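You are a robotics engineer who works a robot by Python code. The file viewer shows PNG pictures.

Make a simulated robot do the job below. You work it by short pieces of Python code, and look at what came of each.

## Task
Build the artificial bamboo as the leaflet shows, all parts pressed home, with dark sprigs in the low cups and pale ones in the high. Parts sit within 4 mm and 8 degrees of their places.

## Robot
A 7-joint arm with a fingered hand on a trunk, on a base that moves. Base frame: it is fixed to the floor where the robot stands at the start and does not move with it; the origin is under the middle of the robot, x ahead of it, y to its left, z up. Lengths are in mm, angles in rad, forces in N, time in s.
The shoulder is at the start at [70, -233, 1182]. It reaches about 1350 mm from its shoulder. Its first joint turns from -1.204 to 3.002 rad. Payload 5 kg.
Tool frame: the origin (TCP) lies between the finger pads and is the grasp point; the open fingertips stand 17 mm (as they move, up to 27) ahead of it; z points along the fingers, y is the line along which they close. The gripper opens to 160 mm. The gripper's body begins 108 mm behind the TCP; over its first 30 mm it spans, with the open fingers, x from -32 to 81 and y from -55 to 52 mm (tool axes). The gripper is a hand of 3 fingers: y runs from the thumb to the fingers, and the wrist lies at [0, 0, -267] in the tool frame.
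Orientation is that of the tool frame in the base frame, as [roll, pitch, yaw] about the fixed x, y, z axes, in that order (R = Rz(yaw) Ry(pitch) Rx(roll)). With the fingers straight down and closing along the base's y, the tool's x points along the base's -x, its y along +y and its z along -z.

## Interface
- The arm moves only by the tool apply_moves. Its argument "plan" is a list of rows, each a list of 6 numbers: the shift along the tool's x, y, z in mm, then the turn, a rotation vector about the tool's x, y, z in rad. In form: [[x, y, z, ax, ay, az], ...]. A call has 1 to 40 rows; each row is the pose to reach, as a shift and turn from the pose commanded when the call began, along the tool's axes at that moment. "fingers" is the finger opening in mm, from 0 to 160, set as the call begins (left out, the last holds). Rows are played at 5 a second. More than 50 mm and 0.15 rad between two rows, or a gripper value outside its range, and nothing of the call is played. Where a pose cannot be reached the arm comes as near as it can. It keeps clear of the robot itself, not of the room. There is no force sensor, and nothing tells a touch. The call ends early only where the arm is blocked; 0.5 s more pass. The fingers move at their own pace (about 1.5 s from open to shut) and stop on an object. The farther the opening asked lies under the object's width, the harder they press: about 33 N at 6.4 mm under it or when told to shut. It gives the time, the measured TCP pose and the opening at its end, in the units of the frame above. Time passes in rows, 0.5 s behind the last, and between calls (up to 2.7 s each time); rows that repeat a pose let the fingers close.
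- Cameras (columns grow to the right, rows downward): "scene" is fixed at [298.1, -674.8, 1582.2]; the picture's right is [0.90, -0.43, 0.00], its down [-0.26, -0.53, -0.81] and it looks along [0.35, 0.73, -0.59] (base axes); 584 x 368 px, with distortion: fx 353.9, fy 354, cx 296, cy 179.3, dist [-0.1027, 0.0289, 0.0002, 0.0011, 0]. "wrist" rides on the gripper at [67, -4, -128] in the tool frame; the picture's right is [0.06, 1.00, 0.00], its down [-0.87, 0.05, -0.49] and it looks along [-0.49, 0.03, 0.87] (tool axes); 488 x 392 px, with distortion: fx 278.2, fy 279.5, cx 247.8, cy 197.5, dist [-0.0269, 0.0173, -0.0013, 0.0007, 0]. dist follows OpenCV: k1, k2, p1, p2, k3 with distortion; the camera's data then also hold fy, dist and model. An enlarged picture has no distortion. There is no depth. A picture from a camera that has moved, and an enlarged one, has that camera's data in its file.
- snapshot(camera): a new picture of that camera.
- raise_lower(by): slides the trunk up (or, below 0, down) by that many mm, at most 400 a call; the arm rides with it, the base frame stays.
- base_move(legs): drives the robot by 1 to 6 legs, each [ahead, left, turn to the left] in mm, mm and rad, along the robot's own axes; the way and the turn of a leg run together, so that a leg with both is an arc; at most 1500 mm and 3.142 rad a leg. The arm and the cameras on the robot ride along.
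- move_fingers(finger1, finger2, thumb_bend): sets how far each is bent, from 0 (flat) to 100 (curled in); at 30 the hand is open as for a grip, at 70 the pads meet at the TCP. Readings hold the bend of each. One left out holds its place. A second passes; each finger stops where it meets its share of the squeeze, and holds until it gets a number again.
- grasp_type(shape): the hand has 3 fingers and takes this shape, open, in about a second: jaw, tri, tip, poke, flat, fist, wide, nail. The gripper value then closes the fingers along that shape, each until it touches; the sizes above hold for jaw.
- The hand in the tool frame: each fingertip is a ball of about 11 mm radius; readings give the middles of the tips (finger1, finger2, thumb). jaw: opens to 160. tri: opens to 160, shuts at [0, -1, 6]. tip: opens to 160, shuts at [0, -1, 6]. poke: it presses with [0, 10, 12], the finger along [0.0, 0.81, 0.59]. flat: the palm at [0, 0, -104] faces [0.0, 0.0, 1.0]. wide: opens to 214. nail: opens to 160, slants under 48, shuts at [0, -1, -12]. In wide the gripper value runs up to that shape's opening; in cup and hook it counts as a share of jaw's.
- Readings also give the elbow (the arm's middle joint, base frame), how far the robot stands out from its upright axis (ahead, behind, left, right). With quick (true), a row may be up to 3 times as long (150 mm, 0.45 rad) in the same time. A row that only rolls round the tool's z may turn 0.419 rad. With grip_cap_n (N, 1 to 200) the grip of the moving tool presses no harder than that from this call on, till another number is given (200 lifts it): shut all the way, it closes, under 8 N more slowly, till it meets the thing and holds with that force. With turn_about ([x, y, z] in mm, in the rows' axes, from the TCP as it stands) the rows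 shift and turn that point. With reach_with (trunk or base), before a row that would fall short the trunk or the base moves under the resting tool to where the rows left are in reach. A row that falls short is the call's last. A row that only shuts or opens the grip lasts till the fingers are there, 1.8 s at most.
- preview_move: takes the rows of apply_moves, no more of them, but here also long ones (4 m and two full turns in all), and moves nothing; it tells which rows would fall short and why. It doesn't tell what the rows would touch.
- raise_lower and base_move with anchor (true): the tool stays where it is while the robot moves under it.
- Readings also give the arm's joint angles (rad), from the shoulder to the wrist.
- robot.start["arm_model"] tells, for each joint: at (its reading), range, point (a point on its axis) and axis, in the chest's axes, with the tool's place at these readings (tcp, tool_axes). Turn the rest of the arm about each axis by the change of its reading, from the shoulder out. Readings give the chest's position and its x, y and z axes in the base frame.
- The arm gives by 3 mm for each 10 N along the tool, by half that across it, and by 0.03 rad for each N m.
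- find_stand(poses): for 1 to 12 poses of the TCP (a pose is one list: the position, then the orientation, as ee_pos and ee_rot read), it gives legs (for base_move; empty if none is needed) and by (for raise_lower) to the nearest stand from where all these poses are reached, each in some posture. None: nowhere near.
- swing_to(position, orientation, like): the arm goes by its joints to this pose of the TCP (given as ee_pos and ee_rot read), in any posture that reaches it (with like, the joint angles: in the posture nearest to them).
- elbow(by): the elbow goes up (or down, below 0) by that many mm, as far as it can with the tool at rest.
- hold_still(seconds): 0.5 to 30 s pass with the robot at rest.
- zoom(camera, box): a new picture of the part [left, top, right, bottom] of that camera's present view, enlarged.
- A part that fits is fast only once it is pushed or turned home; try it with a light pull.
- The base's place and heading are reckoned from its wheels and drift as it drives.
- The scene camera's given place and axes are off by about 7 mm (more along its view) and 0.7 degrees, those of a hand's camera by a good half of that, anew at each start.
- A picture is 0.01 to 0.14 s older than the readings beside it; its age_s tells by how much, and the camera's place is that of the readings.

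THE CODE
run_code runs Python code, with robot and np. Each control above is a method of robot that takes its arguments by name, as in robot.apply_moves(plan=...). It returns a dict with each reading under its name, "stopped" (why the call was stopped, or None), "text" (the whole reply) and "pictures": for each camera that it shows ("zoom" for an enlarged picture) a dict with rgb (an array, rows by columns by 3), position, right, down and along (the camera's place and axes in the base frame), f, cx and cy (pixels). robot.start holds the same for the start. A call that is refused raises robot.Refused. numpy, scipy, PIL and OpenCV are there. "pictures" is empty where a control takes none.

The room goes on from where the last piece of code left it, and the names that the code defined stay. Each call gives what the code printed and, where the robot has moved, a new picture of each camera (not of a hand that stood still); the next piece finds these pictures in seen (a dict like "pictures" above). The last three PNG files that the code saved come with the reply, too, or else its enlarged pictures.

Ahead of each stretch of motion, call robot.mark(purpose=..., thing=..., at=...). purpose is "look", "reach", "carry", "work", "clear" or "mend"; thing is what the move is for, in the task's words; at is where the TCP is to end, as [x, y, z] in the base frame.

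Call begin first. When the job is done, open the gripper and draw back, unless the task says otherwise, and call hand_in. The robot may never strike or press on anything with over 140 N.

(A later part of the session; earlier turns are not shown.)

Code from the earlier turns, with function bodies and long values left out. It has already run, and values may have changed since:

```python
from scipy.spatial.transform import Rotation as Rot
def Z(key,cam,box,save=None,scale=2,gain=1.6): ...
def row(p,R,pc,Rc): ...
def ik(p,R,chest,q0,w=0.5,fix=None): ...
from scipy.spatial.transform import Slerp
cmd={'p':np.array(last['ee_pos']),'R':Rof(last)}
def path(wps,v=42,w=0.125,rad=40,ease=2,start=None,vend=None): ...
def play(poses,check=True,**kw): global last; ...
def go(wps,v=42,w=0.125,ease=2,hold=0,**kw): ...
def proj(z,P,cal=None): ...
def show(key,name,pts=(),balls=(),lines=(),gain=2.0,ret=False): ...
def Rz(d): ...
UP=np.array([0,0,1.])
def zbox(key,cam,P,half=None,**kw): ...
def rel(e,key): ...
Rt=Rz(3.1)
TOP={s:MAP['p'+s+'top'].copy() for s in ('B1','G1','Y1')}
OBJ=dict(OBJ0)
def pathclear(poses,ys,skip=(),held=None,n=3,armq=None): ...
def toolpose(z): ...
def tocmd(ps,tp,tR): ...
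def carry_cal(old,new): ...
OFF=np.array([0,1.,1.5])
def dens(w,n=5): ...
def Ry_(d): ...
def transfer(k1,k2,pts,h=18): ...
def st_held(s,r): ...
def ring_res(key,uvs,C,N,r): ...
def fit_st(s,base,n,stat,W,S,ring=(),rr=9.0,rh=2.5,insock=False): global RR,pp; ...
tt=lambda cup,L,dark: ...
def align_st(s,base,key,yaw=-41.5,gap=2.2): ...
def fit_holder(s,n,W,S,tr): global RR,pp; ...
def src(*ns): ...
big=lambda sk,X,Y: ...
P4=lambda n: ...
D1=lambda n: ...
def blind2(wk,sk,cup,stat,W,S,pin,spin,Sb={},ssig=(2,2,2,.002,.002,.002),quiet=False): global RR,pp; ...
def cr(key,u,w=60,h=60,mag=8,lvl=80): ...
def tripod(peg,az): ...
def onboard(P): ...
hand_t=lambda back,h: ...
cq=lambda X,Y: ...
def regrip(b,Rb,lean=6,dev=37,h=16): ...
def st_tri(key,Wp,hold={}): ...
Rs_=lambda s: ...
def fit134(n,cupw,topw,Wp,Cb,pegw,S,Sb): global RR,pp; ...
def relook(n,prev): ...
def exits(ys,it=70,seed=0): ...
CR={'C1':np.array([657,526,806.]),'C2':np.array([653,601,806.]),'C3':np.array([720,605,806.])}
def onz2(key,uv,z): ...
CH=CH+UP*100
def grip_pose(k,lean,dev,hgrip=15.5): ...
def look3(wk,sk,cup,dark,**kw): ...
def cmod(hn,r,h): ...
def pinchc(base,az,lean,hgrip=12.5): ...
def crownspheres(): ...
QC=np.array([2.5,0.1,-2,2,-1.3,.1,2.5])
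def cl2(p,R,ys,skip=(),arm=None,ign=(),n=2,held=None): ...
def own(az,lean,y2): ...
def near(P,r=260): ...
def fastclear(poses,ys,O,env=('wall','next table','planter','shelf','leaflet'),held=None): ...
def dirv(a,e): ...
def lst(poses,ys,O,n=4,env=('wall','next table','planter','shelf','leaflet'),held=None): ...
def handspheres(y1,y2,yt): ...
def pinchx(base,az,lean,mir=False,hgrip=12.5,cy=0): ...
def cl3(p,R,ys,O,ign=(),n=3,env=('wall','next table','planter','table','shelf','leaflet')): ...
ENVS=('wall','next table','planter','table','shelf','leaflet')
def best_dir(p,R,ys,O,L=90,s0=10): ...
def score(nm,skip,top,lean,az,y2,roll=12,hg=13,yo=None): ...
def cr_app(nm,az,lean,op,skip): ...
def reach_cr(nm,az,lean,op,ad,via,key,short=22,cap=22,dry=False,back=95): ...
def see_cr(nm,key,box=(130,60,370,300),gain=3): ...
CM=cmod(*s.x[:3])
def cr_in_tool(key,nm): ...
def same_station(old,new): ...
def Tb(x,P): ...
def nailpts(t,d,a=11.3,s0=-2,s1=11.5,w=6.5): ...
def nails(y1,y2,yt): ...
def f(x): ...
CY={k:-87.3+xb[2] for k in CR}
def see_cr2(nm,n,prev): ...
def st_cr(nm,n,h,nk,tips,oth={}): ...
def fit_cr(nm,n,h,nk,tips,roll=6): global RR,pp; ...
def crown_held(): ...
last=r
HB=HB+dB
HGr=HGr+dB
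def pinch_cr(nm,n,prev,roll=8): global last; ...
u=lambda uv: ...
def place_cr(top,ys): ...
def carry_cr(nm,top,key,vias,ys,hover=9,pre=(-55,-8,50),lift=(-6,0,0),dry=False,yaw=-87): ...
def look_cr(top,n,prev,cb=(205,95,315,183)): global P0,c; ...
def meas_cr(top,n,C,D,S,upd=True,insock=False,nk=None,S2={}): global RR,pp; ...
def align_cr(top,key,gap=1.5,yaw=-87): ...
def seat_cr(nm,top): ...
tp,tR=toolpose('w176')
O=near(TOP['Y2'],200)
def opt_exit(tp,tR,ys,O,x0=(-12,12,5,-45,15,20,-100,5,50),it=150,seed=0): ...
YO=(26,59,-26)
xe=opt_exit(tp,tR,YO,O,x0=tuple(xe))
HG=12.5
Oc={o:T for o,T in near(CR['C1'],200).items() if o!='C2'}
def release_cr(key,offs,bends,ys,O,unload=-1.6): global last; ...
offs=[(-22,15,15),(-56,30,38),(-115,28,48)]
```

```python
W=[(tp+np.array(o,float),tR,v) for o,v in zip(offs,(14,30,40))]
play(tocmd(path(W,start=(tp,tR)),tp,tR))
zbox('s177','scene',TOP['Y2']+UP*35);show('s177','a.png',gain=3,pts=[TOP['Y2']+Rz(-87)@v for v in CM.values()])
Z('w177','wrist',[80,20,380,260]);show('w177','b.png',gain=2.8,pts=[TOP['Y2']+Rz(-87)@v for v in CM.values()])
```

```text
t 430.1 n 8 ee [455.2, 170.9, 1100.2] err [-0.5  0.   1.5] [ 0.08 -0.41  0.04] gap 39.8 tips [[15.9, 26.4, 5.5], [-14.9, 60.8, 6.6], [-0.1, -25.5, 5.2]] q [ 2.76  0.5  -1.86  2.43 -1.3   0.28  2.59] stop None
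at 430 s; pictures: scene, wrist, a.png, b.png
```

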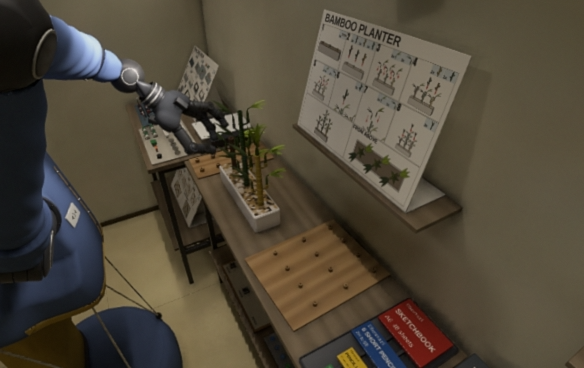

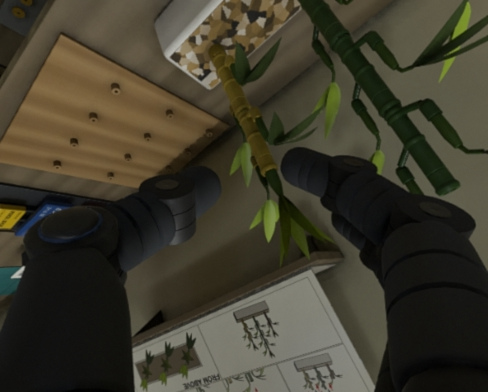

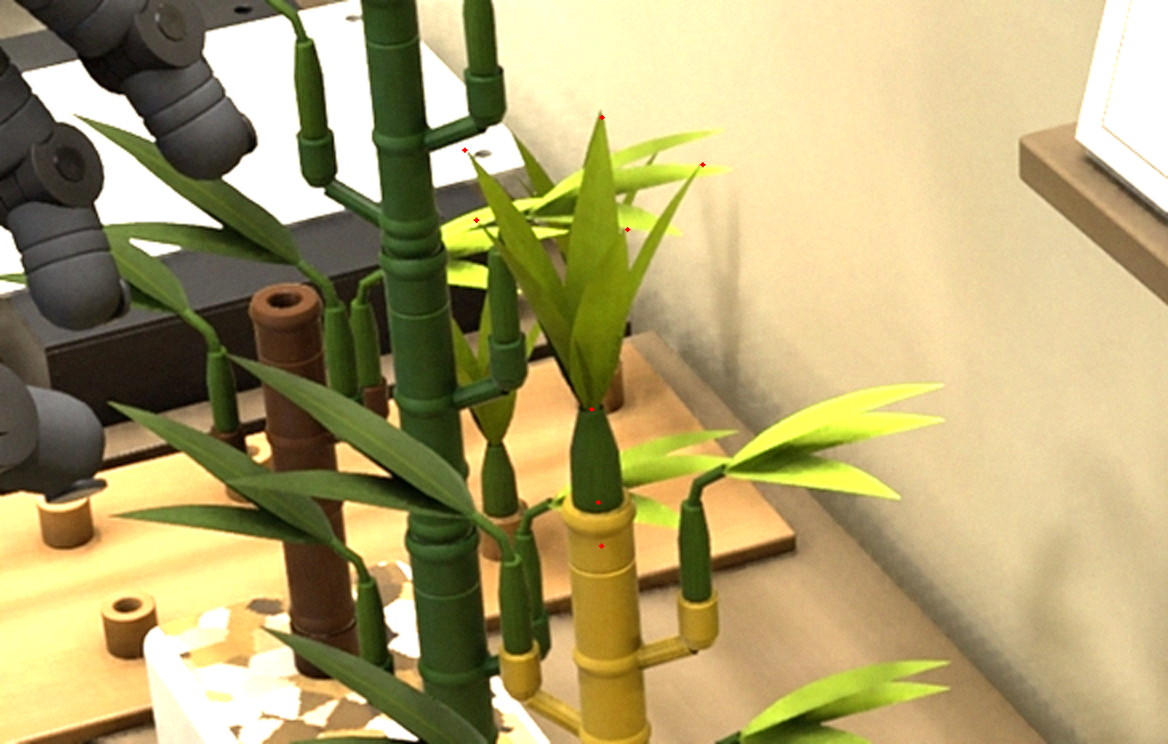

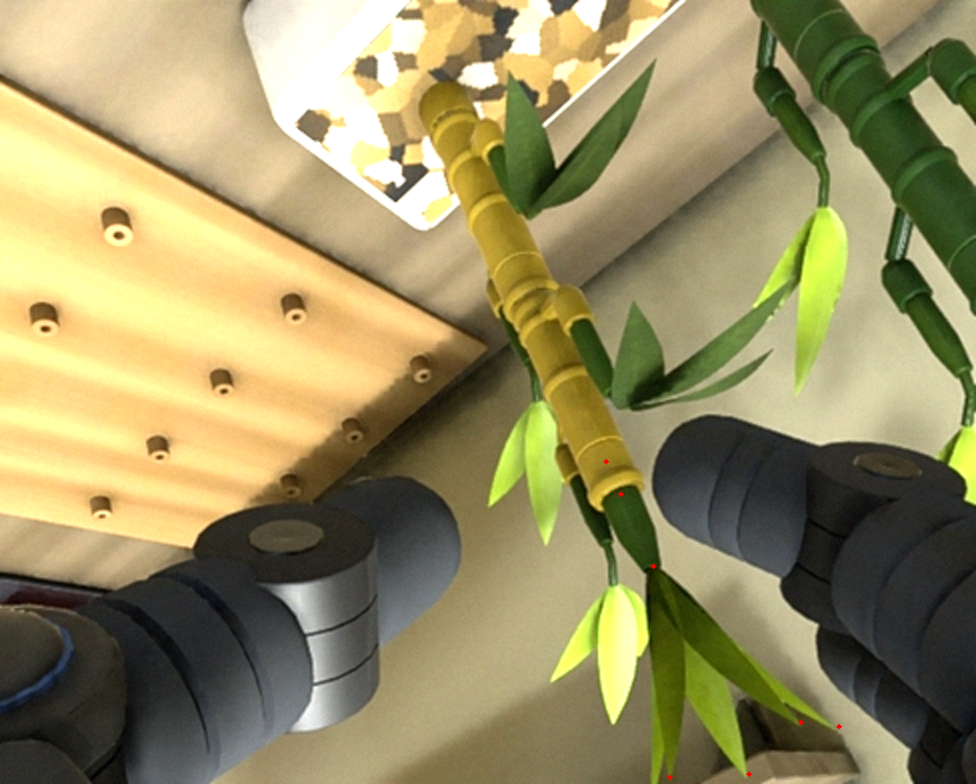

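```python
def reach_cr2(nm,az,lean,ys,ad,via,short=24,cap=22,dry=False,back=90):
    p,R=pinchc(CR[nm],az,lean,HG);d=dirv(*ad);sl=Slerp([0,1],Rot.from_matrix([cmd['R'],R]))
    w=[(np.array(v,float),sl(f).as_matrix() if np.isscalar(f) else f) for v,f in via]+[(p+d*back,R),(p+d*short,R,26)]
    st_=(cmd['p']+OFF,cmd['R']);ps=path(w,start=st_)
    cl=pathclear(path(w,start=st_,v=15,w=.05,ease=5)[2:],ys,n=9,armq=np.array(last['joint angles']));print(len(ps),cl,p+d*back)
    if dry or cl[0][0]<8:
        pv=robot.preview_move(plan=[row(a-OFF,b,cmd['p'],cmd['R']) for a,b in ps]);print('DRY',pv['text'][:200]);return False
    robot.mark(purpose='reach',thing='crown',at=list(p))
    play([(a-OFF,b) for a,b in ps],grip_cap_n=cap);return True
YO=(26,60.5,-25.5)
p,R=pinchc(CR['C1'],165,41,HG);Oc=near(CR['C1'],200);print(best_dir(p,R,YO,Oc,L=100))
via=[((405,250,1085),.2),((415,440,1020),.7),((500,545,940),1.)]
reach_cr2('C1',165,41,YO,(140,35),via,dry=True)
```

```text
[([(10.1, 'f2', 'C1'), (10.7, 'f1', 'C1')], 150, 15), ([(9.6, 'f2', 'C1'), (9.9, 'f2', 'C3')], 150, 30)]
19 [(4.4, 'f2', 'C3'), (14.7, 'th', 'C1'), (16.3, 'f2', 'C1'), (17.9, 'f1', 'C1'), (22.4, 'th', 'h_C1'), (23.9, 'f2', 'd2'), (27.2, 'th', 'table'), (31.5, 'f1', 'h_C1'), (33.1, 'f2', 'd3')] [600.76 558.14 876.72]
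DRY every row is in reach
fingertips at the last pose, as now bent (base frame): [[655.0, 551.0, 835.0], [691.0, 556.0, 863.0], [630.0, 504.0, 827.0]]
at 430 s; pictures: scene, wrist
```

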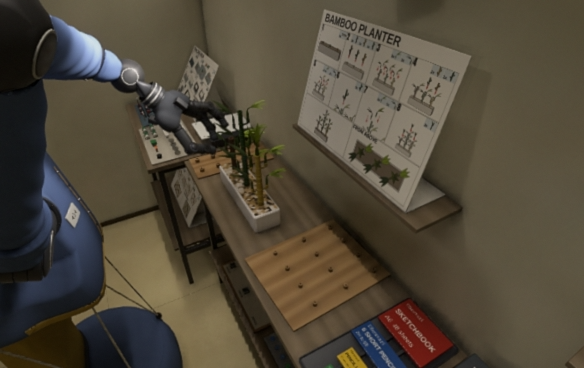

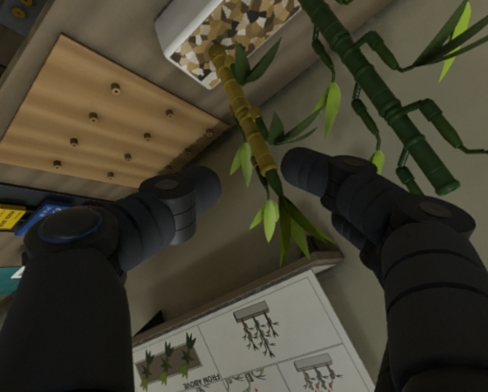

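```python
for ad in ((152,22),(158,25),(165,25),(160,15)):
    print(ad);reach_cr2('C1',165,41,YO,ad,[((400,250,1085),.2),((410,440,1010),.7),((495,535,915),1.)],dry=True,short=28)
```

```text
(152, 22)
18 [(12.8, 'f2', 'C3'), (16.2, 'f2', 'C1'), (20.2, 'f1', 'C1'), (21.6, 'th', 'C1'), (24.0, 'th', 'table'), (26.1, 'th', 'h_C1'), (28.5, 'f2', 'd2'), (29.9, 'f1', 'h_C1'), (33.0, 'f1', 'table')] [583.56 549.93 858.82]
DRY every row is in reach
fingertips at the last pose, as now bent (base frame): [[647.0, 551.0, 832.0], [683.0, 555.0, 860.0], [623.0, 503.0, 823.0]]
(158, 25)
18 [(13.2, 'f2', 'C1'), (14.2, 'f2', 'C3'), (17.6, 'f1', 'C1'), (23.3, 'th', 'C1'), (25.3, 'th', 'table'), (28.2, 'th', 'h_C1'), (28.4, 'f2', 'd2'), (29.3, 'f1', 'h_C1'), (32.5, 'th', 'planter')] [581.61 541.31 863.14]
DRY every row is in reach
fingertips at the last pose, as now bent (base frame): [[647.0, 548.0, 833.0], [682.0, 552.0, 861.0], [622.0, 501.0, 825.0]]
(165, 25)
18 [(9.8, 'f2', 'C1'), (15.5, 'f1', 'C1'), (16.9, 'f2', 'C3'), (25.3, 'th', 'table'), (25.5, 'th', 'C1'), (27.7, 'f1', 'h_C1'), (28.4, 'f2', 'd2'), (29.6, 'th', 'planter'), (30.0, 'th', 'h_C1')] [578.45 531.87 863.14]
DRY every row is in reach
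fingertips at the last pose, as now bent (base frame): [[646.0, 545.0, 833.0], [681.0, 549.0, 861.0], [621.0, 498.0, 825.0]]
(160, 15)
18 [(14.5, 'f2', 'C1'), (17.8, 'f2', 'C3'), (18.4, 'f1', 'C1'), (20.7, 'th', 'table'), (24.6, 'th', 'C1'), (26.3, 'f1', 'h_C1'), (27.3, 'th', 'h_C1'), (28.6, 'f2', 'd2'), (29.7, 'f1', 'table')] [575.55 540.49 848.4 ]
DRY every row is in reach
fingertips at the last pose, as now bent (base frame): [[645.0, 548.0, 829.0], [680.0, 552.0, 857.0], [620.0, 501.0, 820.0]]
at 430 s; pictures: scene, wrist
```

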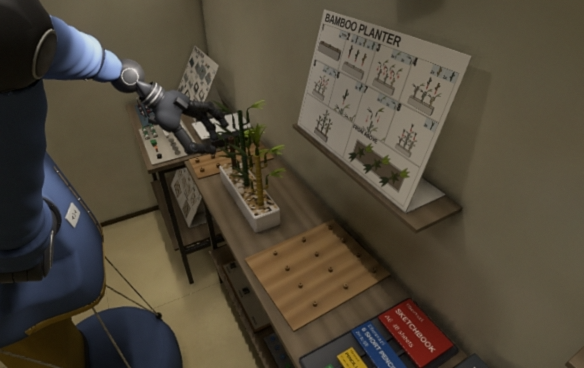

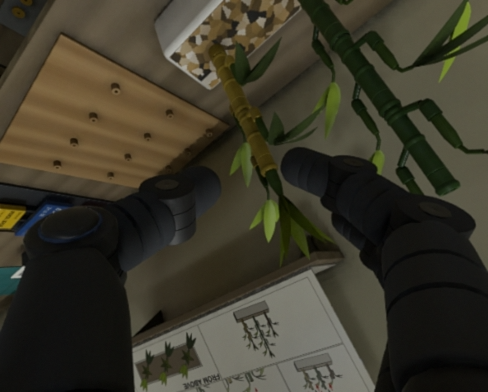

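```python
for n_,P_ in (('hB',HB),('hG',HGr),('hY1',HB+Rt@[-65.8,0,0]),('hG3',HGr+Rt@[-65.8,0,0])): OBJ['h_'+n_]=np.array([[*P_[:2],z,8.7] for z in (792,798)])
HC2=CR['C2'].copy()
def see_cr3(nm,n,prev=None,cb=(170,80,310,192),db=(170,215,370,375)):
    k='w%d'%n;Z(k+'c','wrist',list(cb));Z(k,'wrist',[0,0,488,392]);Z(k+'d','wrist',list(db))
    if prev: carry_cal(prev,k)
    M={j:CR[nm]+UP*.4+Rz(CY[nm])@v for j,v in CM.items() if j!='peg'}
    print({j:proj(k+'d',M[j]).round().tolist() for j in range(5)},'n',proj(k,M['n']).round(),'close',proj(k+'c',M['h']).round(),{j:proj(k,P).round().tolist() for j,P in (('HB',HB),('HG',HGr),*CR.items())})
    show(k,'a.png',gain=3,pts=[M['n'],HB,HGr]+list(CR.values()));show(k+'c','b.png',gain=3.4,pts=[M['h']]);show(k+'d','c.png',gain=3,pts=[M[j] for j in range(5)])
if reach_cr2('C1',165,41,YO,(157,19),[((400,250,1085),.2),((410,440,1010),.7),((495,535,915),1.)],short=28): see_cr3('C1',178)
```

```text
18 [(13.8, 'th', 'h_hG'), (14.9, 'f2', 'C1'), (15.5, 'f2', 'C3'), (19.2, 'f1', 'C1'), (22.6, 'th', 'table'), (23.4, 'th', 'C1'), (27.1, 'th', 'h_C1'), (28.1, 'f1', 'h_C1'), (28.6, 'f2', 'd2')] [578.9  544.01 854.4 ]
t 435.4 n 18 ee [633.7, 520.4, 835.0] err [0.8 0.3 2.3] [-0.16 -0.38  0.02] gap 39.8 tips [[15.9, 26.4, 5.5], [-14.9, 60.8, 6.6], [-0.1, -25.5, 5.2]] q [ 2.24 -0.29 -2.03  1.74 -1.29 -0.04  2.77] stop None
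{0: [445.0, 510.0], 1: [687.0, 419.0], 2: [907.0, 351.0], 3: [805.0, 404.0], 4: [453.0, 524.0]} n [532. 400.] close [570. 589.] {'HB': [633.0, -14.0], 'HG': [337.0, 261.0], 'C1': [504.0, 327.0], 'C2': [731.0, 173.0], 'C3': [775.0, 257.0]}
at 435 s; pictures: scene, wrist, a.png, b.png, c.png
```

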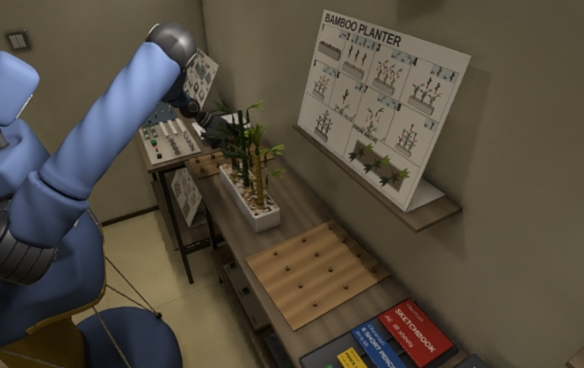

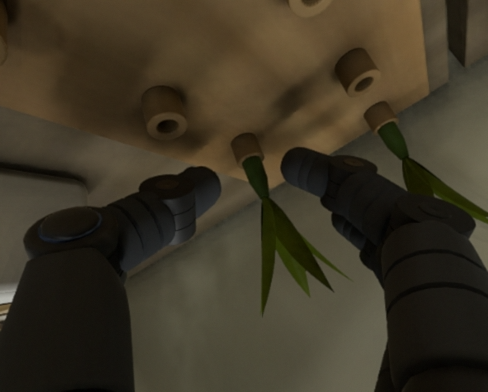

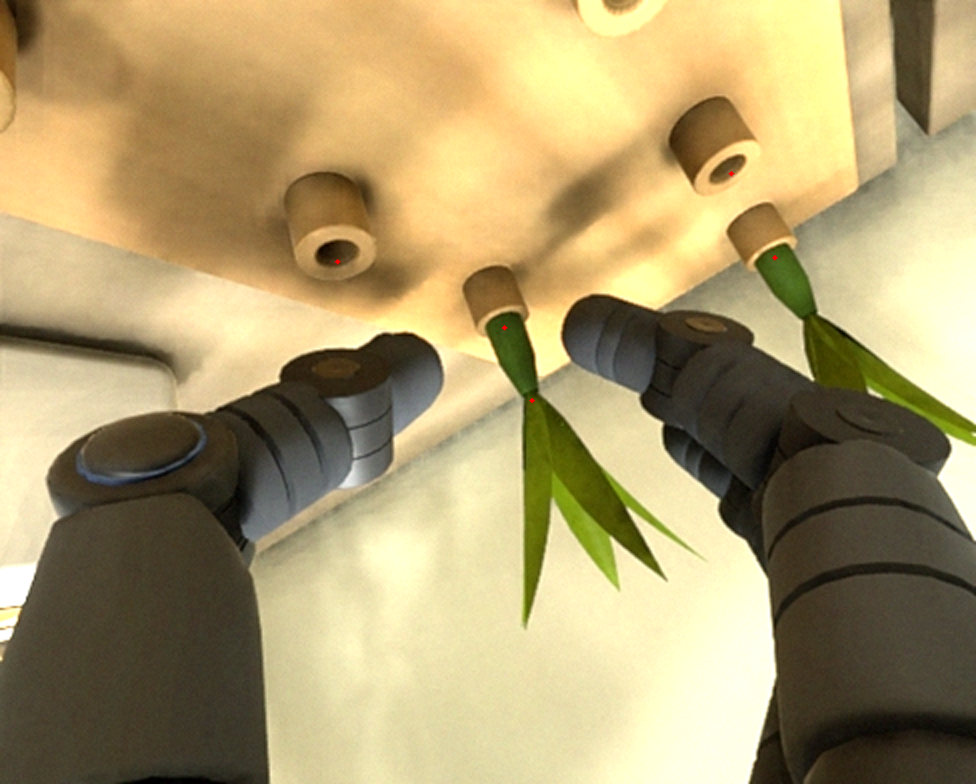

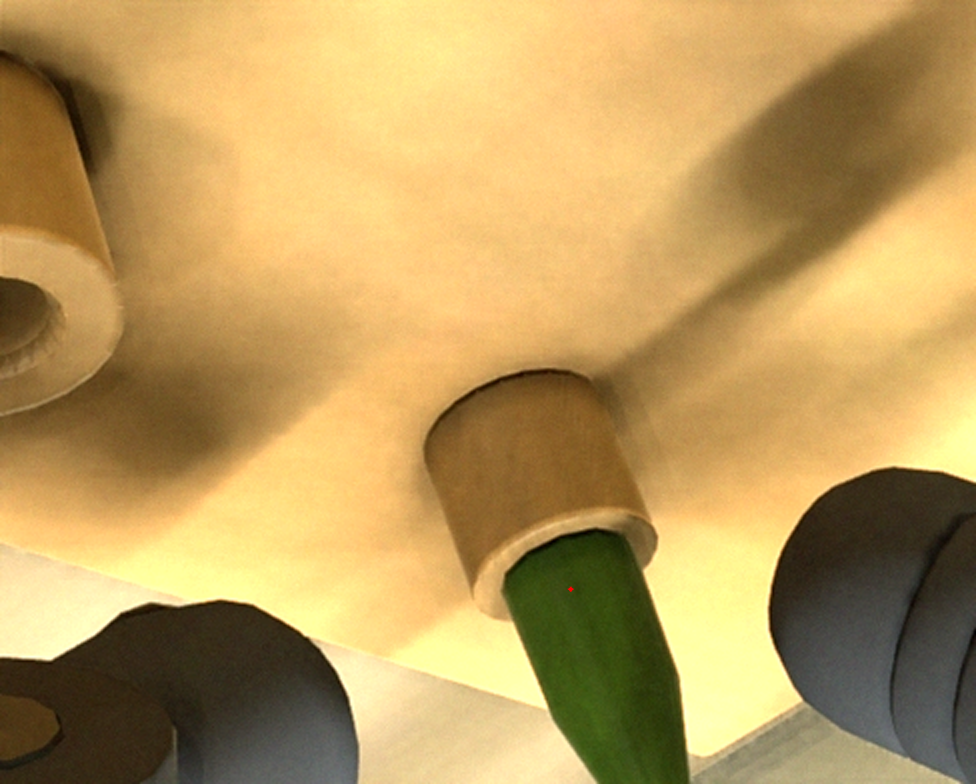

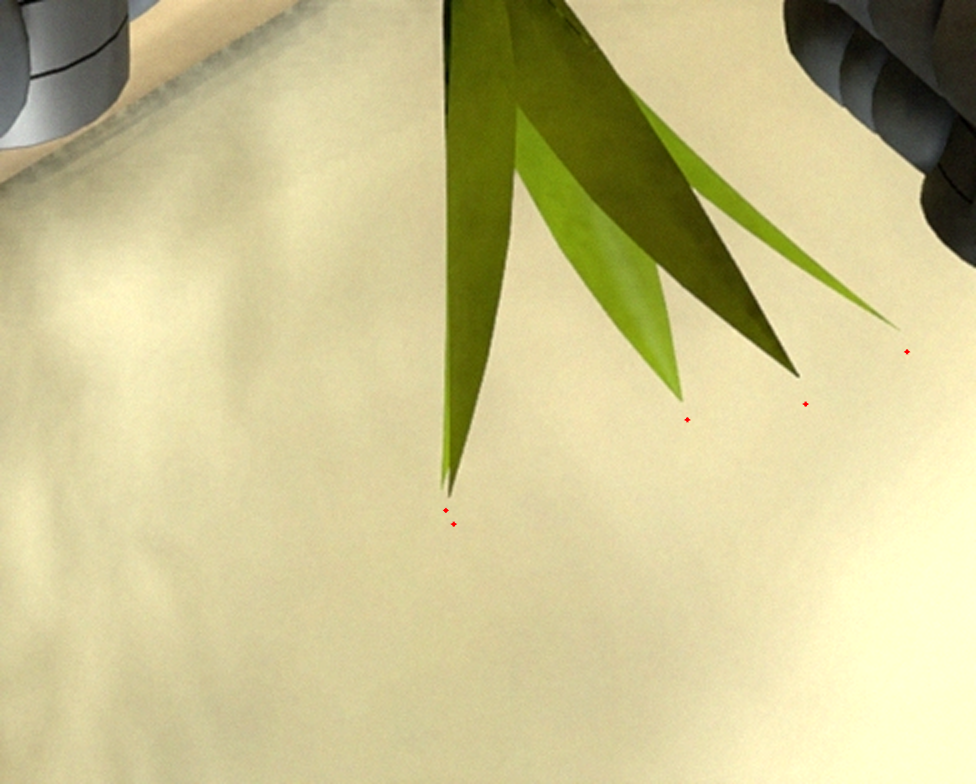

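```python
o=st_cr('C1',178,(565,567),(530,394),{0:(441,490),4:(449,497),1:(682,402),3:(799,377),2:(899,330)},{'HG':(336,252),'C2':(727,167),'C3':(775,251)})
p,R=pinchc(CR['C1'],165,41,HG);pc,Rc=rel((p,R),'w178');tp,tR=toolpose('w178');print(pc-cmd['p'])
cl=lst(dens([(tp,tR),(p,R)],8)+[(p,R)],YO,near(CR['C1'],200),n=6,env=ENVS);print(cl)
if cl[0][0]>3:
    go([(pc,Rc,9)],ease=1.5);see_cr3('C1',179,'w178',cb=(190,100,310,196),db=(215,256,385,392))
```

```text
cam [-0.11 -0.36  2.19] [ 0.01 -0.01  0.03] [0.2, -0.0, 0.1, -0.5, 0.2, -0.1, -0.2, 0.5, 0.1, -0.4, -0.4, 0.1, 0.4, 0.1, 0.1, 0.2, 0.3, -0.2, -1.0, 0.3]
stem pt [-3.36  6.13 28.09] grip height 22.8 along -3.0 across -25.1 stem [-0.56  0.34 -0.75]
[ 23.51  -9.31 -10.3 ]
[(5.8, 'f2', 'C1'), (8.5, 'f1', 'C1'), (12.2, 'th', 'C1'), (12.9, 'th', 'h_C1'), (13.1, 'f2', 'C3'), (13.5, 'th', 'table')]
t 436.7 n 5 ee [657.3, 511.8, 823.9] err [0.9 1.  1.5] [-0.15 -0.49 -0.08] gap 39.8 tips [[15.9, 26.4, 5.5], [-14.9, 60.8, 6.6], [-0.1, -25.5, 5.2]] q [ 2.22 -0.28 -2.06  1.71 -1.26 -0.05  2.74] stop None
{0: [238.0, 484.0], 1: [578.0, 347.0], 2: [896.0, 267.0], 3: [763.0, 373.0], 4: [235.0, 542.0]} n [524. 394.] close [451. 451.] {'HB': [651.0, -208.0], 'HG': [270.0, 217.0], 'C1': [492.0, 309.0], 'C2': [766.0, 112.0], 'C3': [808.0, 228.0]}
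at 437 s; pictures: scene, wrist, a.png, b.png, c.png
```

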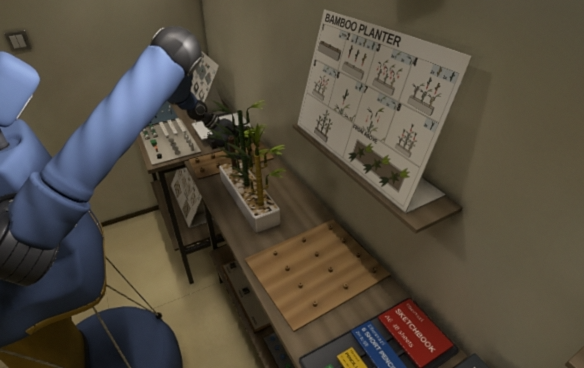

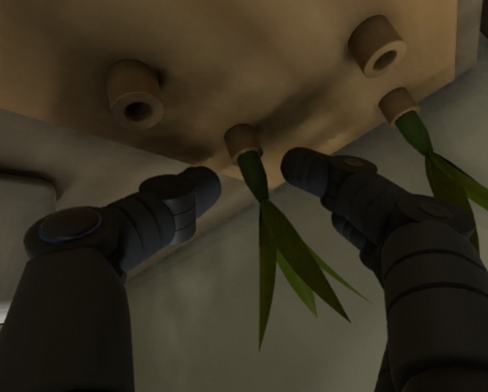

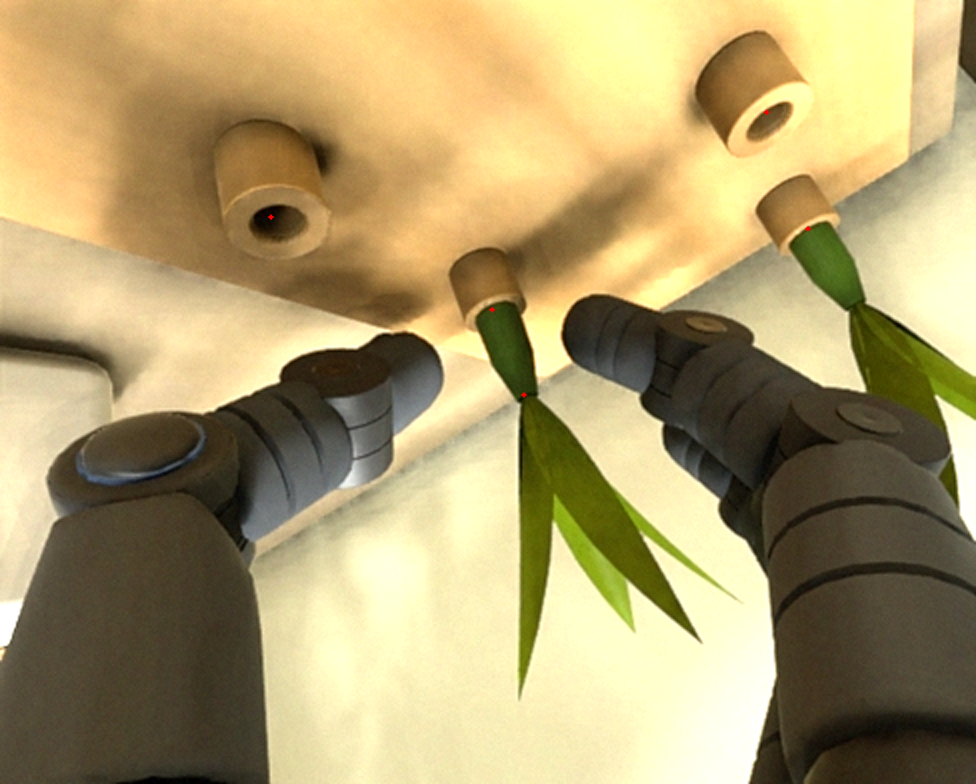

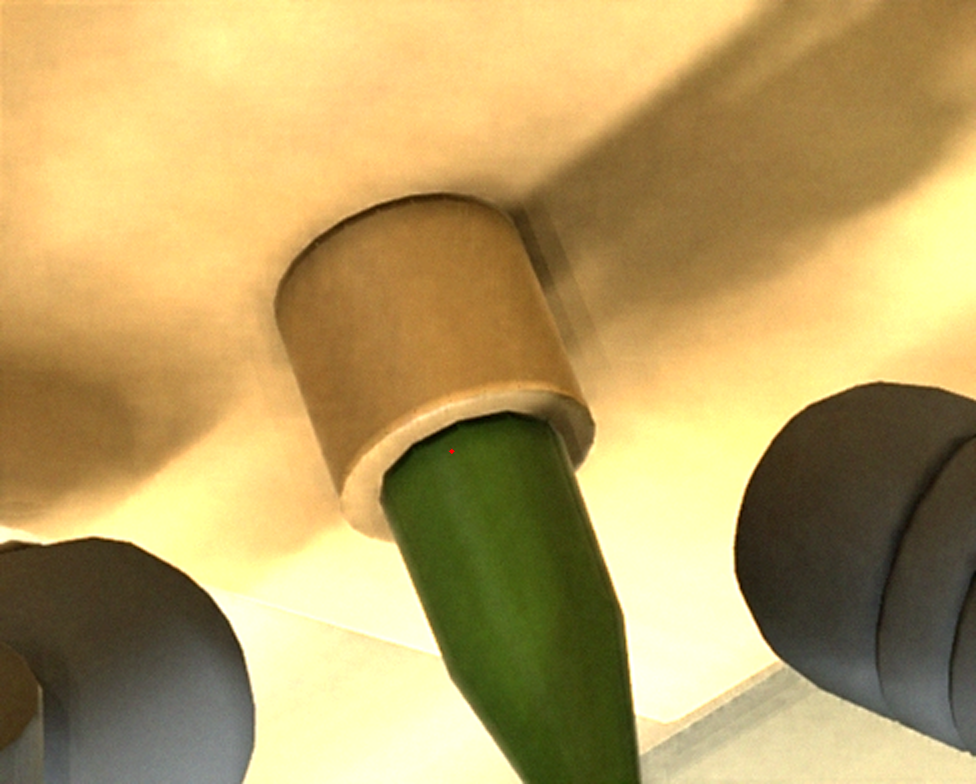

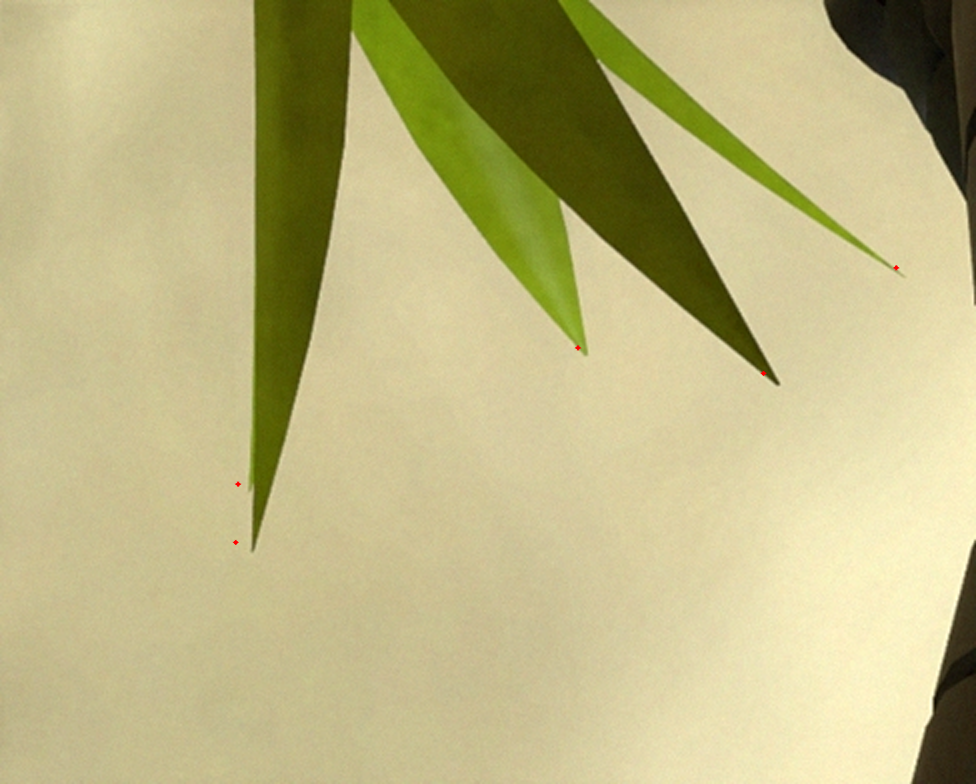

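```python
o=st_cr('C1',179,(468,466),(528,398),{0:(250,492),4:(253,552),1:(587,356),3:(780,386),2:(907,278)},{'HG':(277,221),'C2':(769,119),'C3':(812,233)})
def pinch_cr(nm,n,prev,roll=9,th=71.3):
    global last
    r=robot.move_fingers(finger1=78,thumb_bend=th);last=r;print(r['bend'],r['fingertips'],r['t'])
    CY[nm]+=roll;see_cr3(nm,n,prev,cb=(190,100,310,196),db=(215,256,385,392));CY[nm]-=roll;same_station(prev,'w%d'%n)
if abs(o[0])<1.1 and -.6<o[1]<1.0 and abs(o[2])<1.5: pinch_cr('C1',180,'w179')
```

```text
cam [-1.27 -0.64  1.17] [-0.02 -0.01  0.07] [0.1, -0.0, -0.1, 0.1, 0.1, 0.1, -0.3, 0.3, 0.4, -0.1, -0.4, -0.2, 0.1, -0.1, 0.3, 0.5, 0.5, -0.4, -0.5, -0.3]
stem pt [8.56 2.93 4.35] grip height 12.8 along 0.5 across -0.5 stem [-0.56  0.34 -0.75]
[70.0, 45.0, 71.0] [[15.0, 13.0, 1.9], [-14.9, 60.8, 6.6], [-0.2, -10.0, 3.9]] 438.0
{0: [285.0, 475.0], 1: [637.0, 341.0], 2: [929.0, 279.0], 3: [717.0, 413.0], 4: [220.0, 556.0]} n [529. 398.] close [472. 467.] {'HB': [662.0, -193.0], 'HG': [280.0, 223.0], 'C1': [497.0, 313.0], 'C2': [771.0, 119.0], 'C3': [811.0, 233.0]}
at 438 s; pictures: scene, wrist, a.png, b.png, c.png
```

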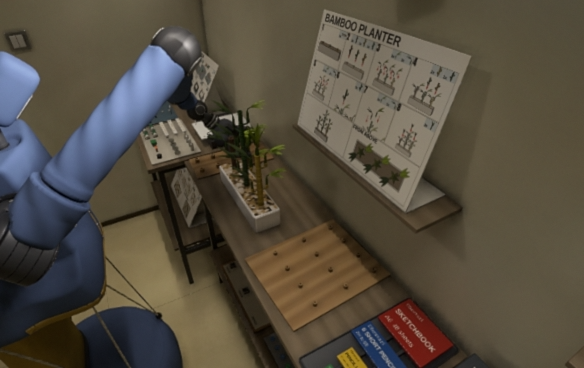

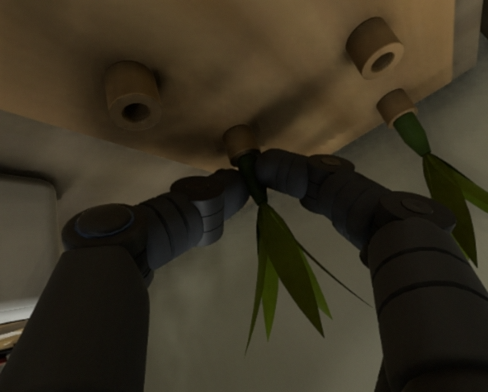

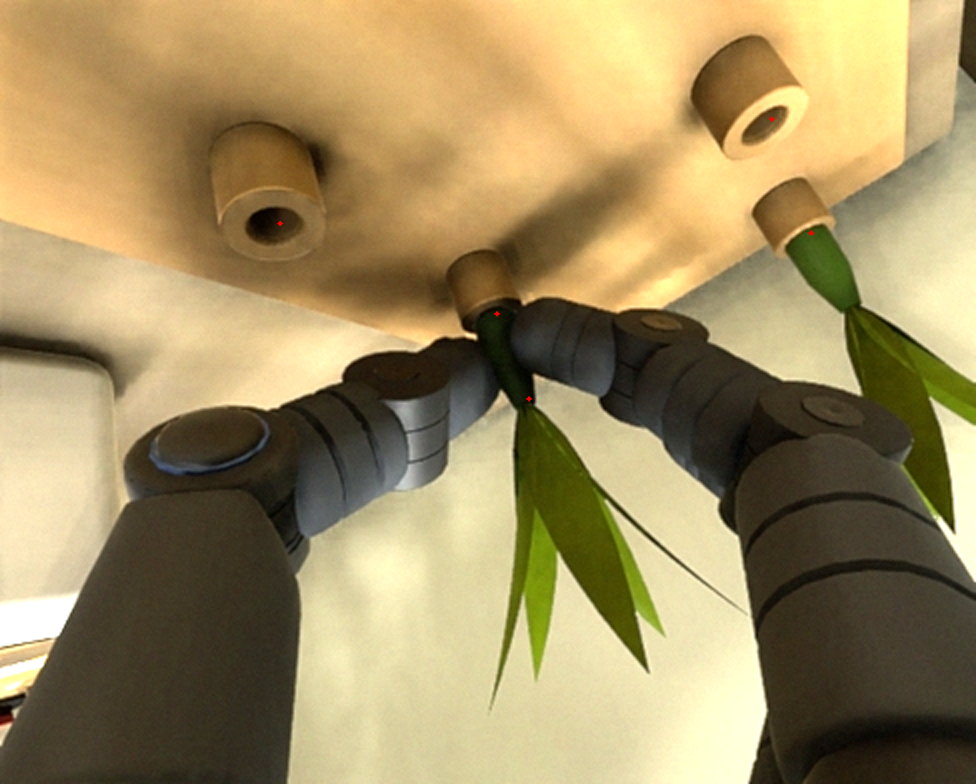

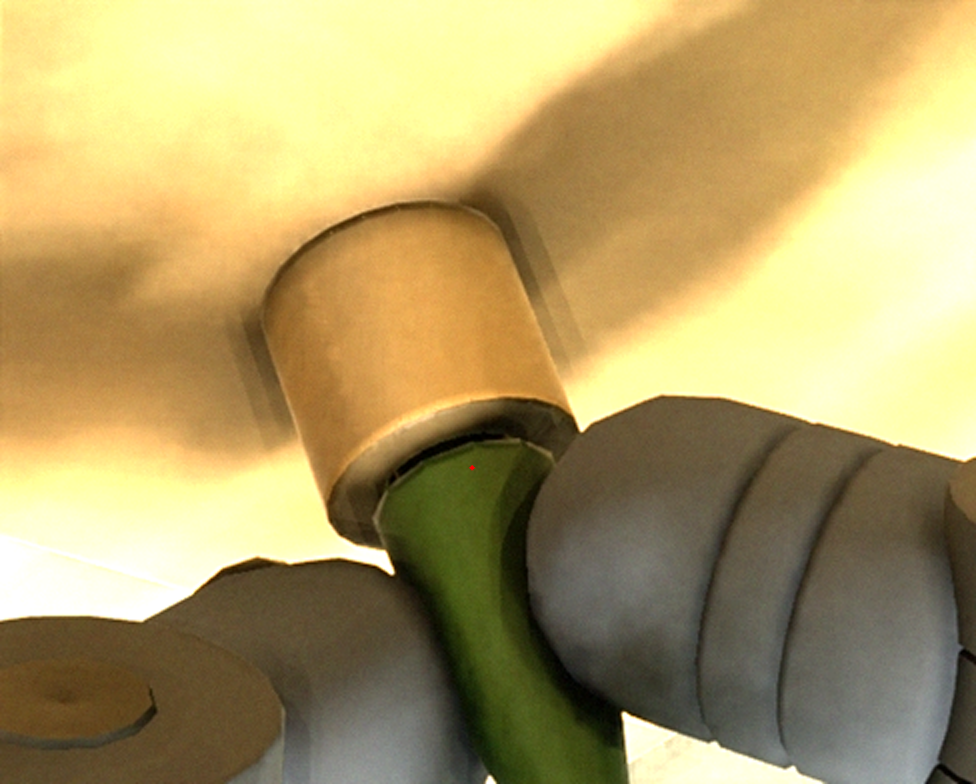

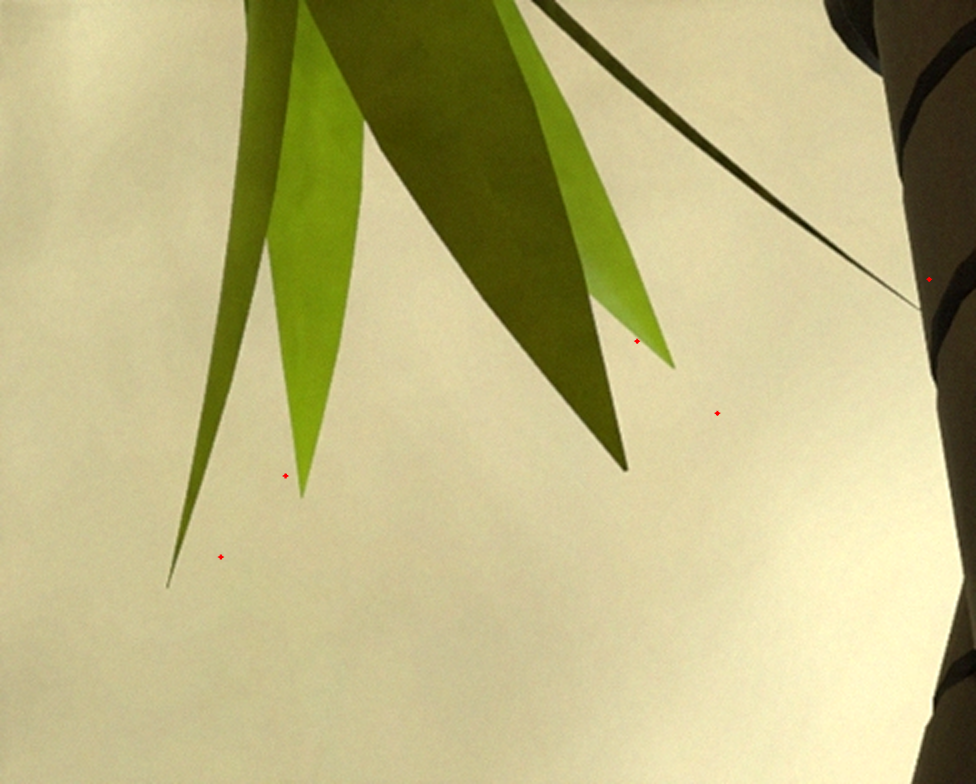

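```python
fit_cr('C1',180,(465,488),(526,406),{0:(302,498),4:(167,588),1:(676,369),3:(626,472),2:(924,313)},roll=16)
YS=(13,60.5,-10);place_cr('B1',YS)
print(np.linalg.norm(np.array(last['fingertips'][0])-last['fingertips'][2]))
```

```text
fit [656.76 516.52 807.82] tilt [-1.75  0.17] yaw -71.1 sd [0.22 0.16 0.06] [0.11 0.14 0.17] res [-1.1  2.2 -0.7 -0.7 -0.5 -1.6 -0.3 -0.1 -1.9 -1.9 -0.5 -1.2  4.1  2.8]
held [13.84 -1.53 12.3 ] [-0.54  0.33 -0.77] grip h 11.8 stem across -0.5 line.stem 0.8
-91 (39, 145) [ 2.48 -0.1  -1.94  1.91 -1.45  0.32  2.95] 0.0 [(14.1, 'th', 'p6'), (16.7, 'f1', 'p6'), (17.2, 'held', 'p6'), (20.6, 'held', 'd6')]
-87 (39, 149) [ 2.49 -0.08 -1.93  1.94 -1.42  0.28  2.91] 0.0 [(13.2, 'th', 'p6'), (17.2, 'held', 'p6'), (17.4, 'f1', 'p6'), (18.3, 'th', 'd3')]
-83 (39, 153) [ 2.49 -0.06 -1.93  1.97 -1.39  0.25  2.87] 0.0 [(12.3, 'th', 'p6'), (14.8, 'th', 'd3'), (17.2, 'held', 'p6'), (18.2, 'f1', 'p6')]
own [(2.8, 'f2', 'own'), (9.0, 'f1', 'own'), (9.0, 'th', 'own')]
27.641273487305174
at 438 s; pictures: none, as the robot has not moved
```

```python
for vias,pre in (([((618,500,985),.5)],(14,40,42)),([((625,505,975),.5)],(22,45,35))):
    carry_cr('C1','B1','w180',vias,YS,pre=pre,lift=(-8,4,0),dry=True,yaw=-85.5)
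```

```text
14 [(4.5, 'held', 'B1'), (11.5, 'f2', 'C3'), (17.6, 'th', 'd3'), (17.9, 'f1', 'B1'), (19.3, 'th', 'B1'), (20.5, 'held', 'p6'), (22.7, 'th', 'p6'), (23.9, 'th', 'd6'), (26.1, 'f1', 'p6'), (30.1, 'th', 'planter'), (32.8, 'f1', 'C3')] [ 557.25  378.47 1017.91] (39, 150)
DRY every row is in reach
14 [(4.5, 'held', 'B1'), (11.4, 'f2', 'C3'), (17.6, 'th', 'd3'), (17.9, 'f1', 'B1'), (19.3, 'th', 'B1'), (20.5, 'held', 'p6'), (22.7, 'th', 'p6'), (24.1, 'th', 'd6'), (26.1, 'f1', 'p6'), (29.9, 'th', 'planter'), (32.6, 'f1', 'C3')] [ 557.25  378.47 1017.91] (39, 150)
DRY every row is in reach
at 438 s; pictures: scene, wrist
```

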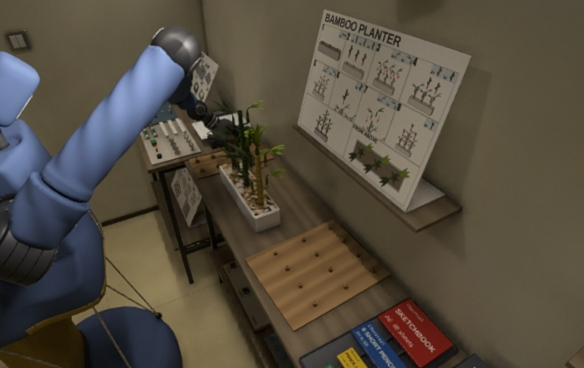

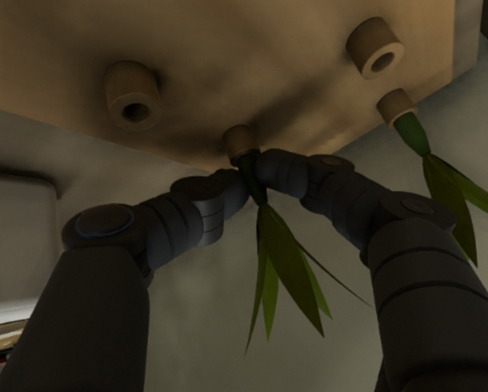

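```python
if carry_cr('C1','B1','w180',[((618,500,985),.5)],YS,pre=(14,40,42),lift=(-9,0,0),yaw=-85.5): look_cr('B1',181,None)
```

```text
14 [(4.5, 'held', 'B1'), (12.1, 'f2', 'C3'), (17.6, 'th', 'd3'), (17.9, 'f1', 'B1'), (19.3, 'th', 'B1'), (20.5, 'held', 'p6'), (22.7, 'th', 'p6'), (23.9, 'th', 'd6'), (26.1, 'f1', 'p6'), (29.0, 'th', 'planter'), (31.0, 'palm', 'd6')] [ 557.25  378.47 1017.91] (39, 150)
t 441.3 n 14 ee [555.9, 379.5, 1017.3] err [-1.2  0.7  2.3] [ 0.04 -0.18  0.13] gap 12.8 tips [[15.3, 15.2, 1.6], [-14.9, 60.8, 6.6], [-0.7, -7.8, 3.6]] q [ 2.62 -0.1  -2.01  1.96 -1.27  0.35  2.9 ] stop None
pred peg-top [-1.18  0.86  7.12] [ 0.14 -0.24]
d {0: [301.0, 495.0], 1: [672.0, 365.0], 2: [932.0, 319.0], 3: [625.0, 470.0], 4: [166.0, 588.0]} c {'h': [371.0, 582.0], 'peg': [313.0, 420.0]} top [288. 344.] n [495. 497.]
sz {'h': [572.0, 345.0], 'peg': [583.0, 438.0], 'n': [549.0, 148.0]} top [601. 491.] s {0: [605.0, 214.0], 1: [671.0, 164.0], 2: [590.0, 129.0], 3: [473.0, 155.0], 4: [479.0, 208.0]}
at 441 s; pictures: scene, wrist, a.png, b.png, c.png
```

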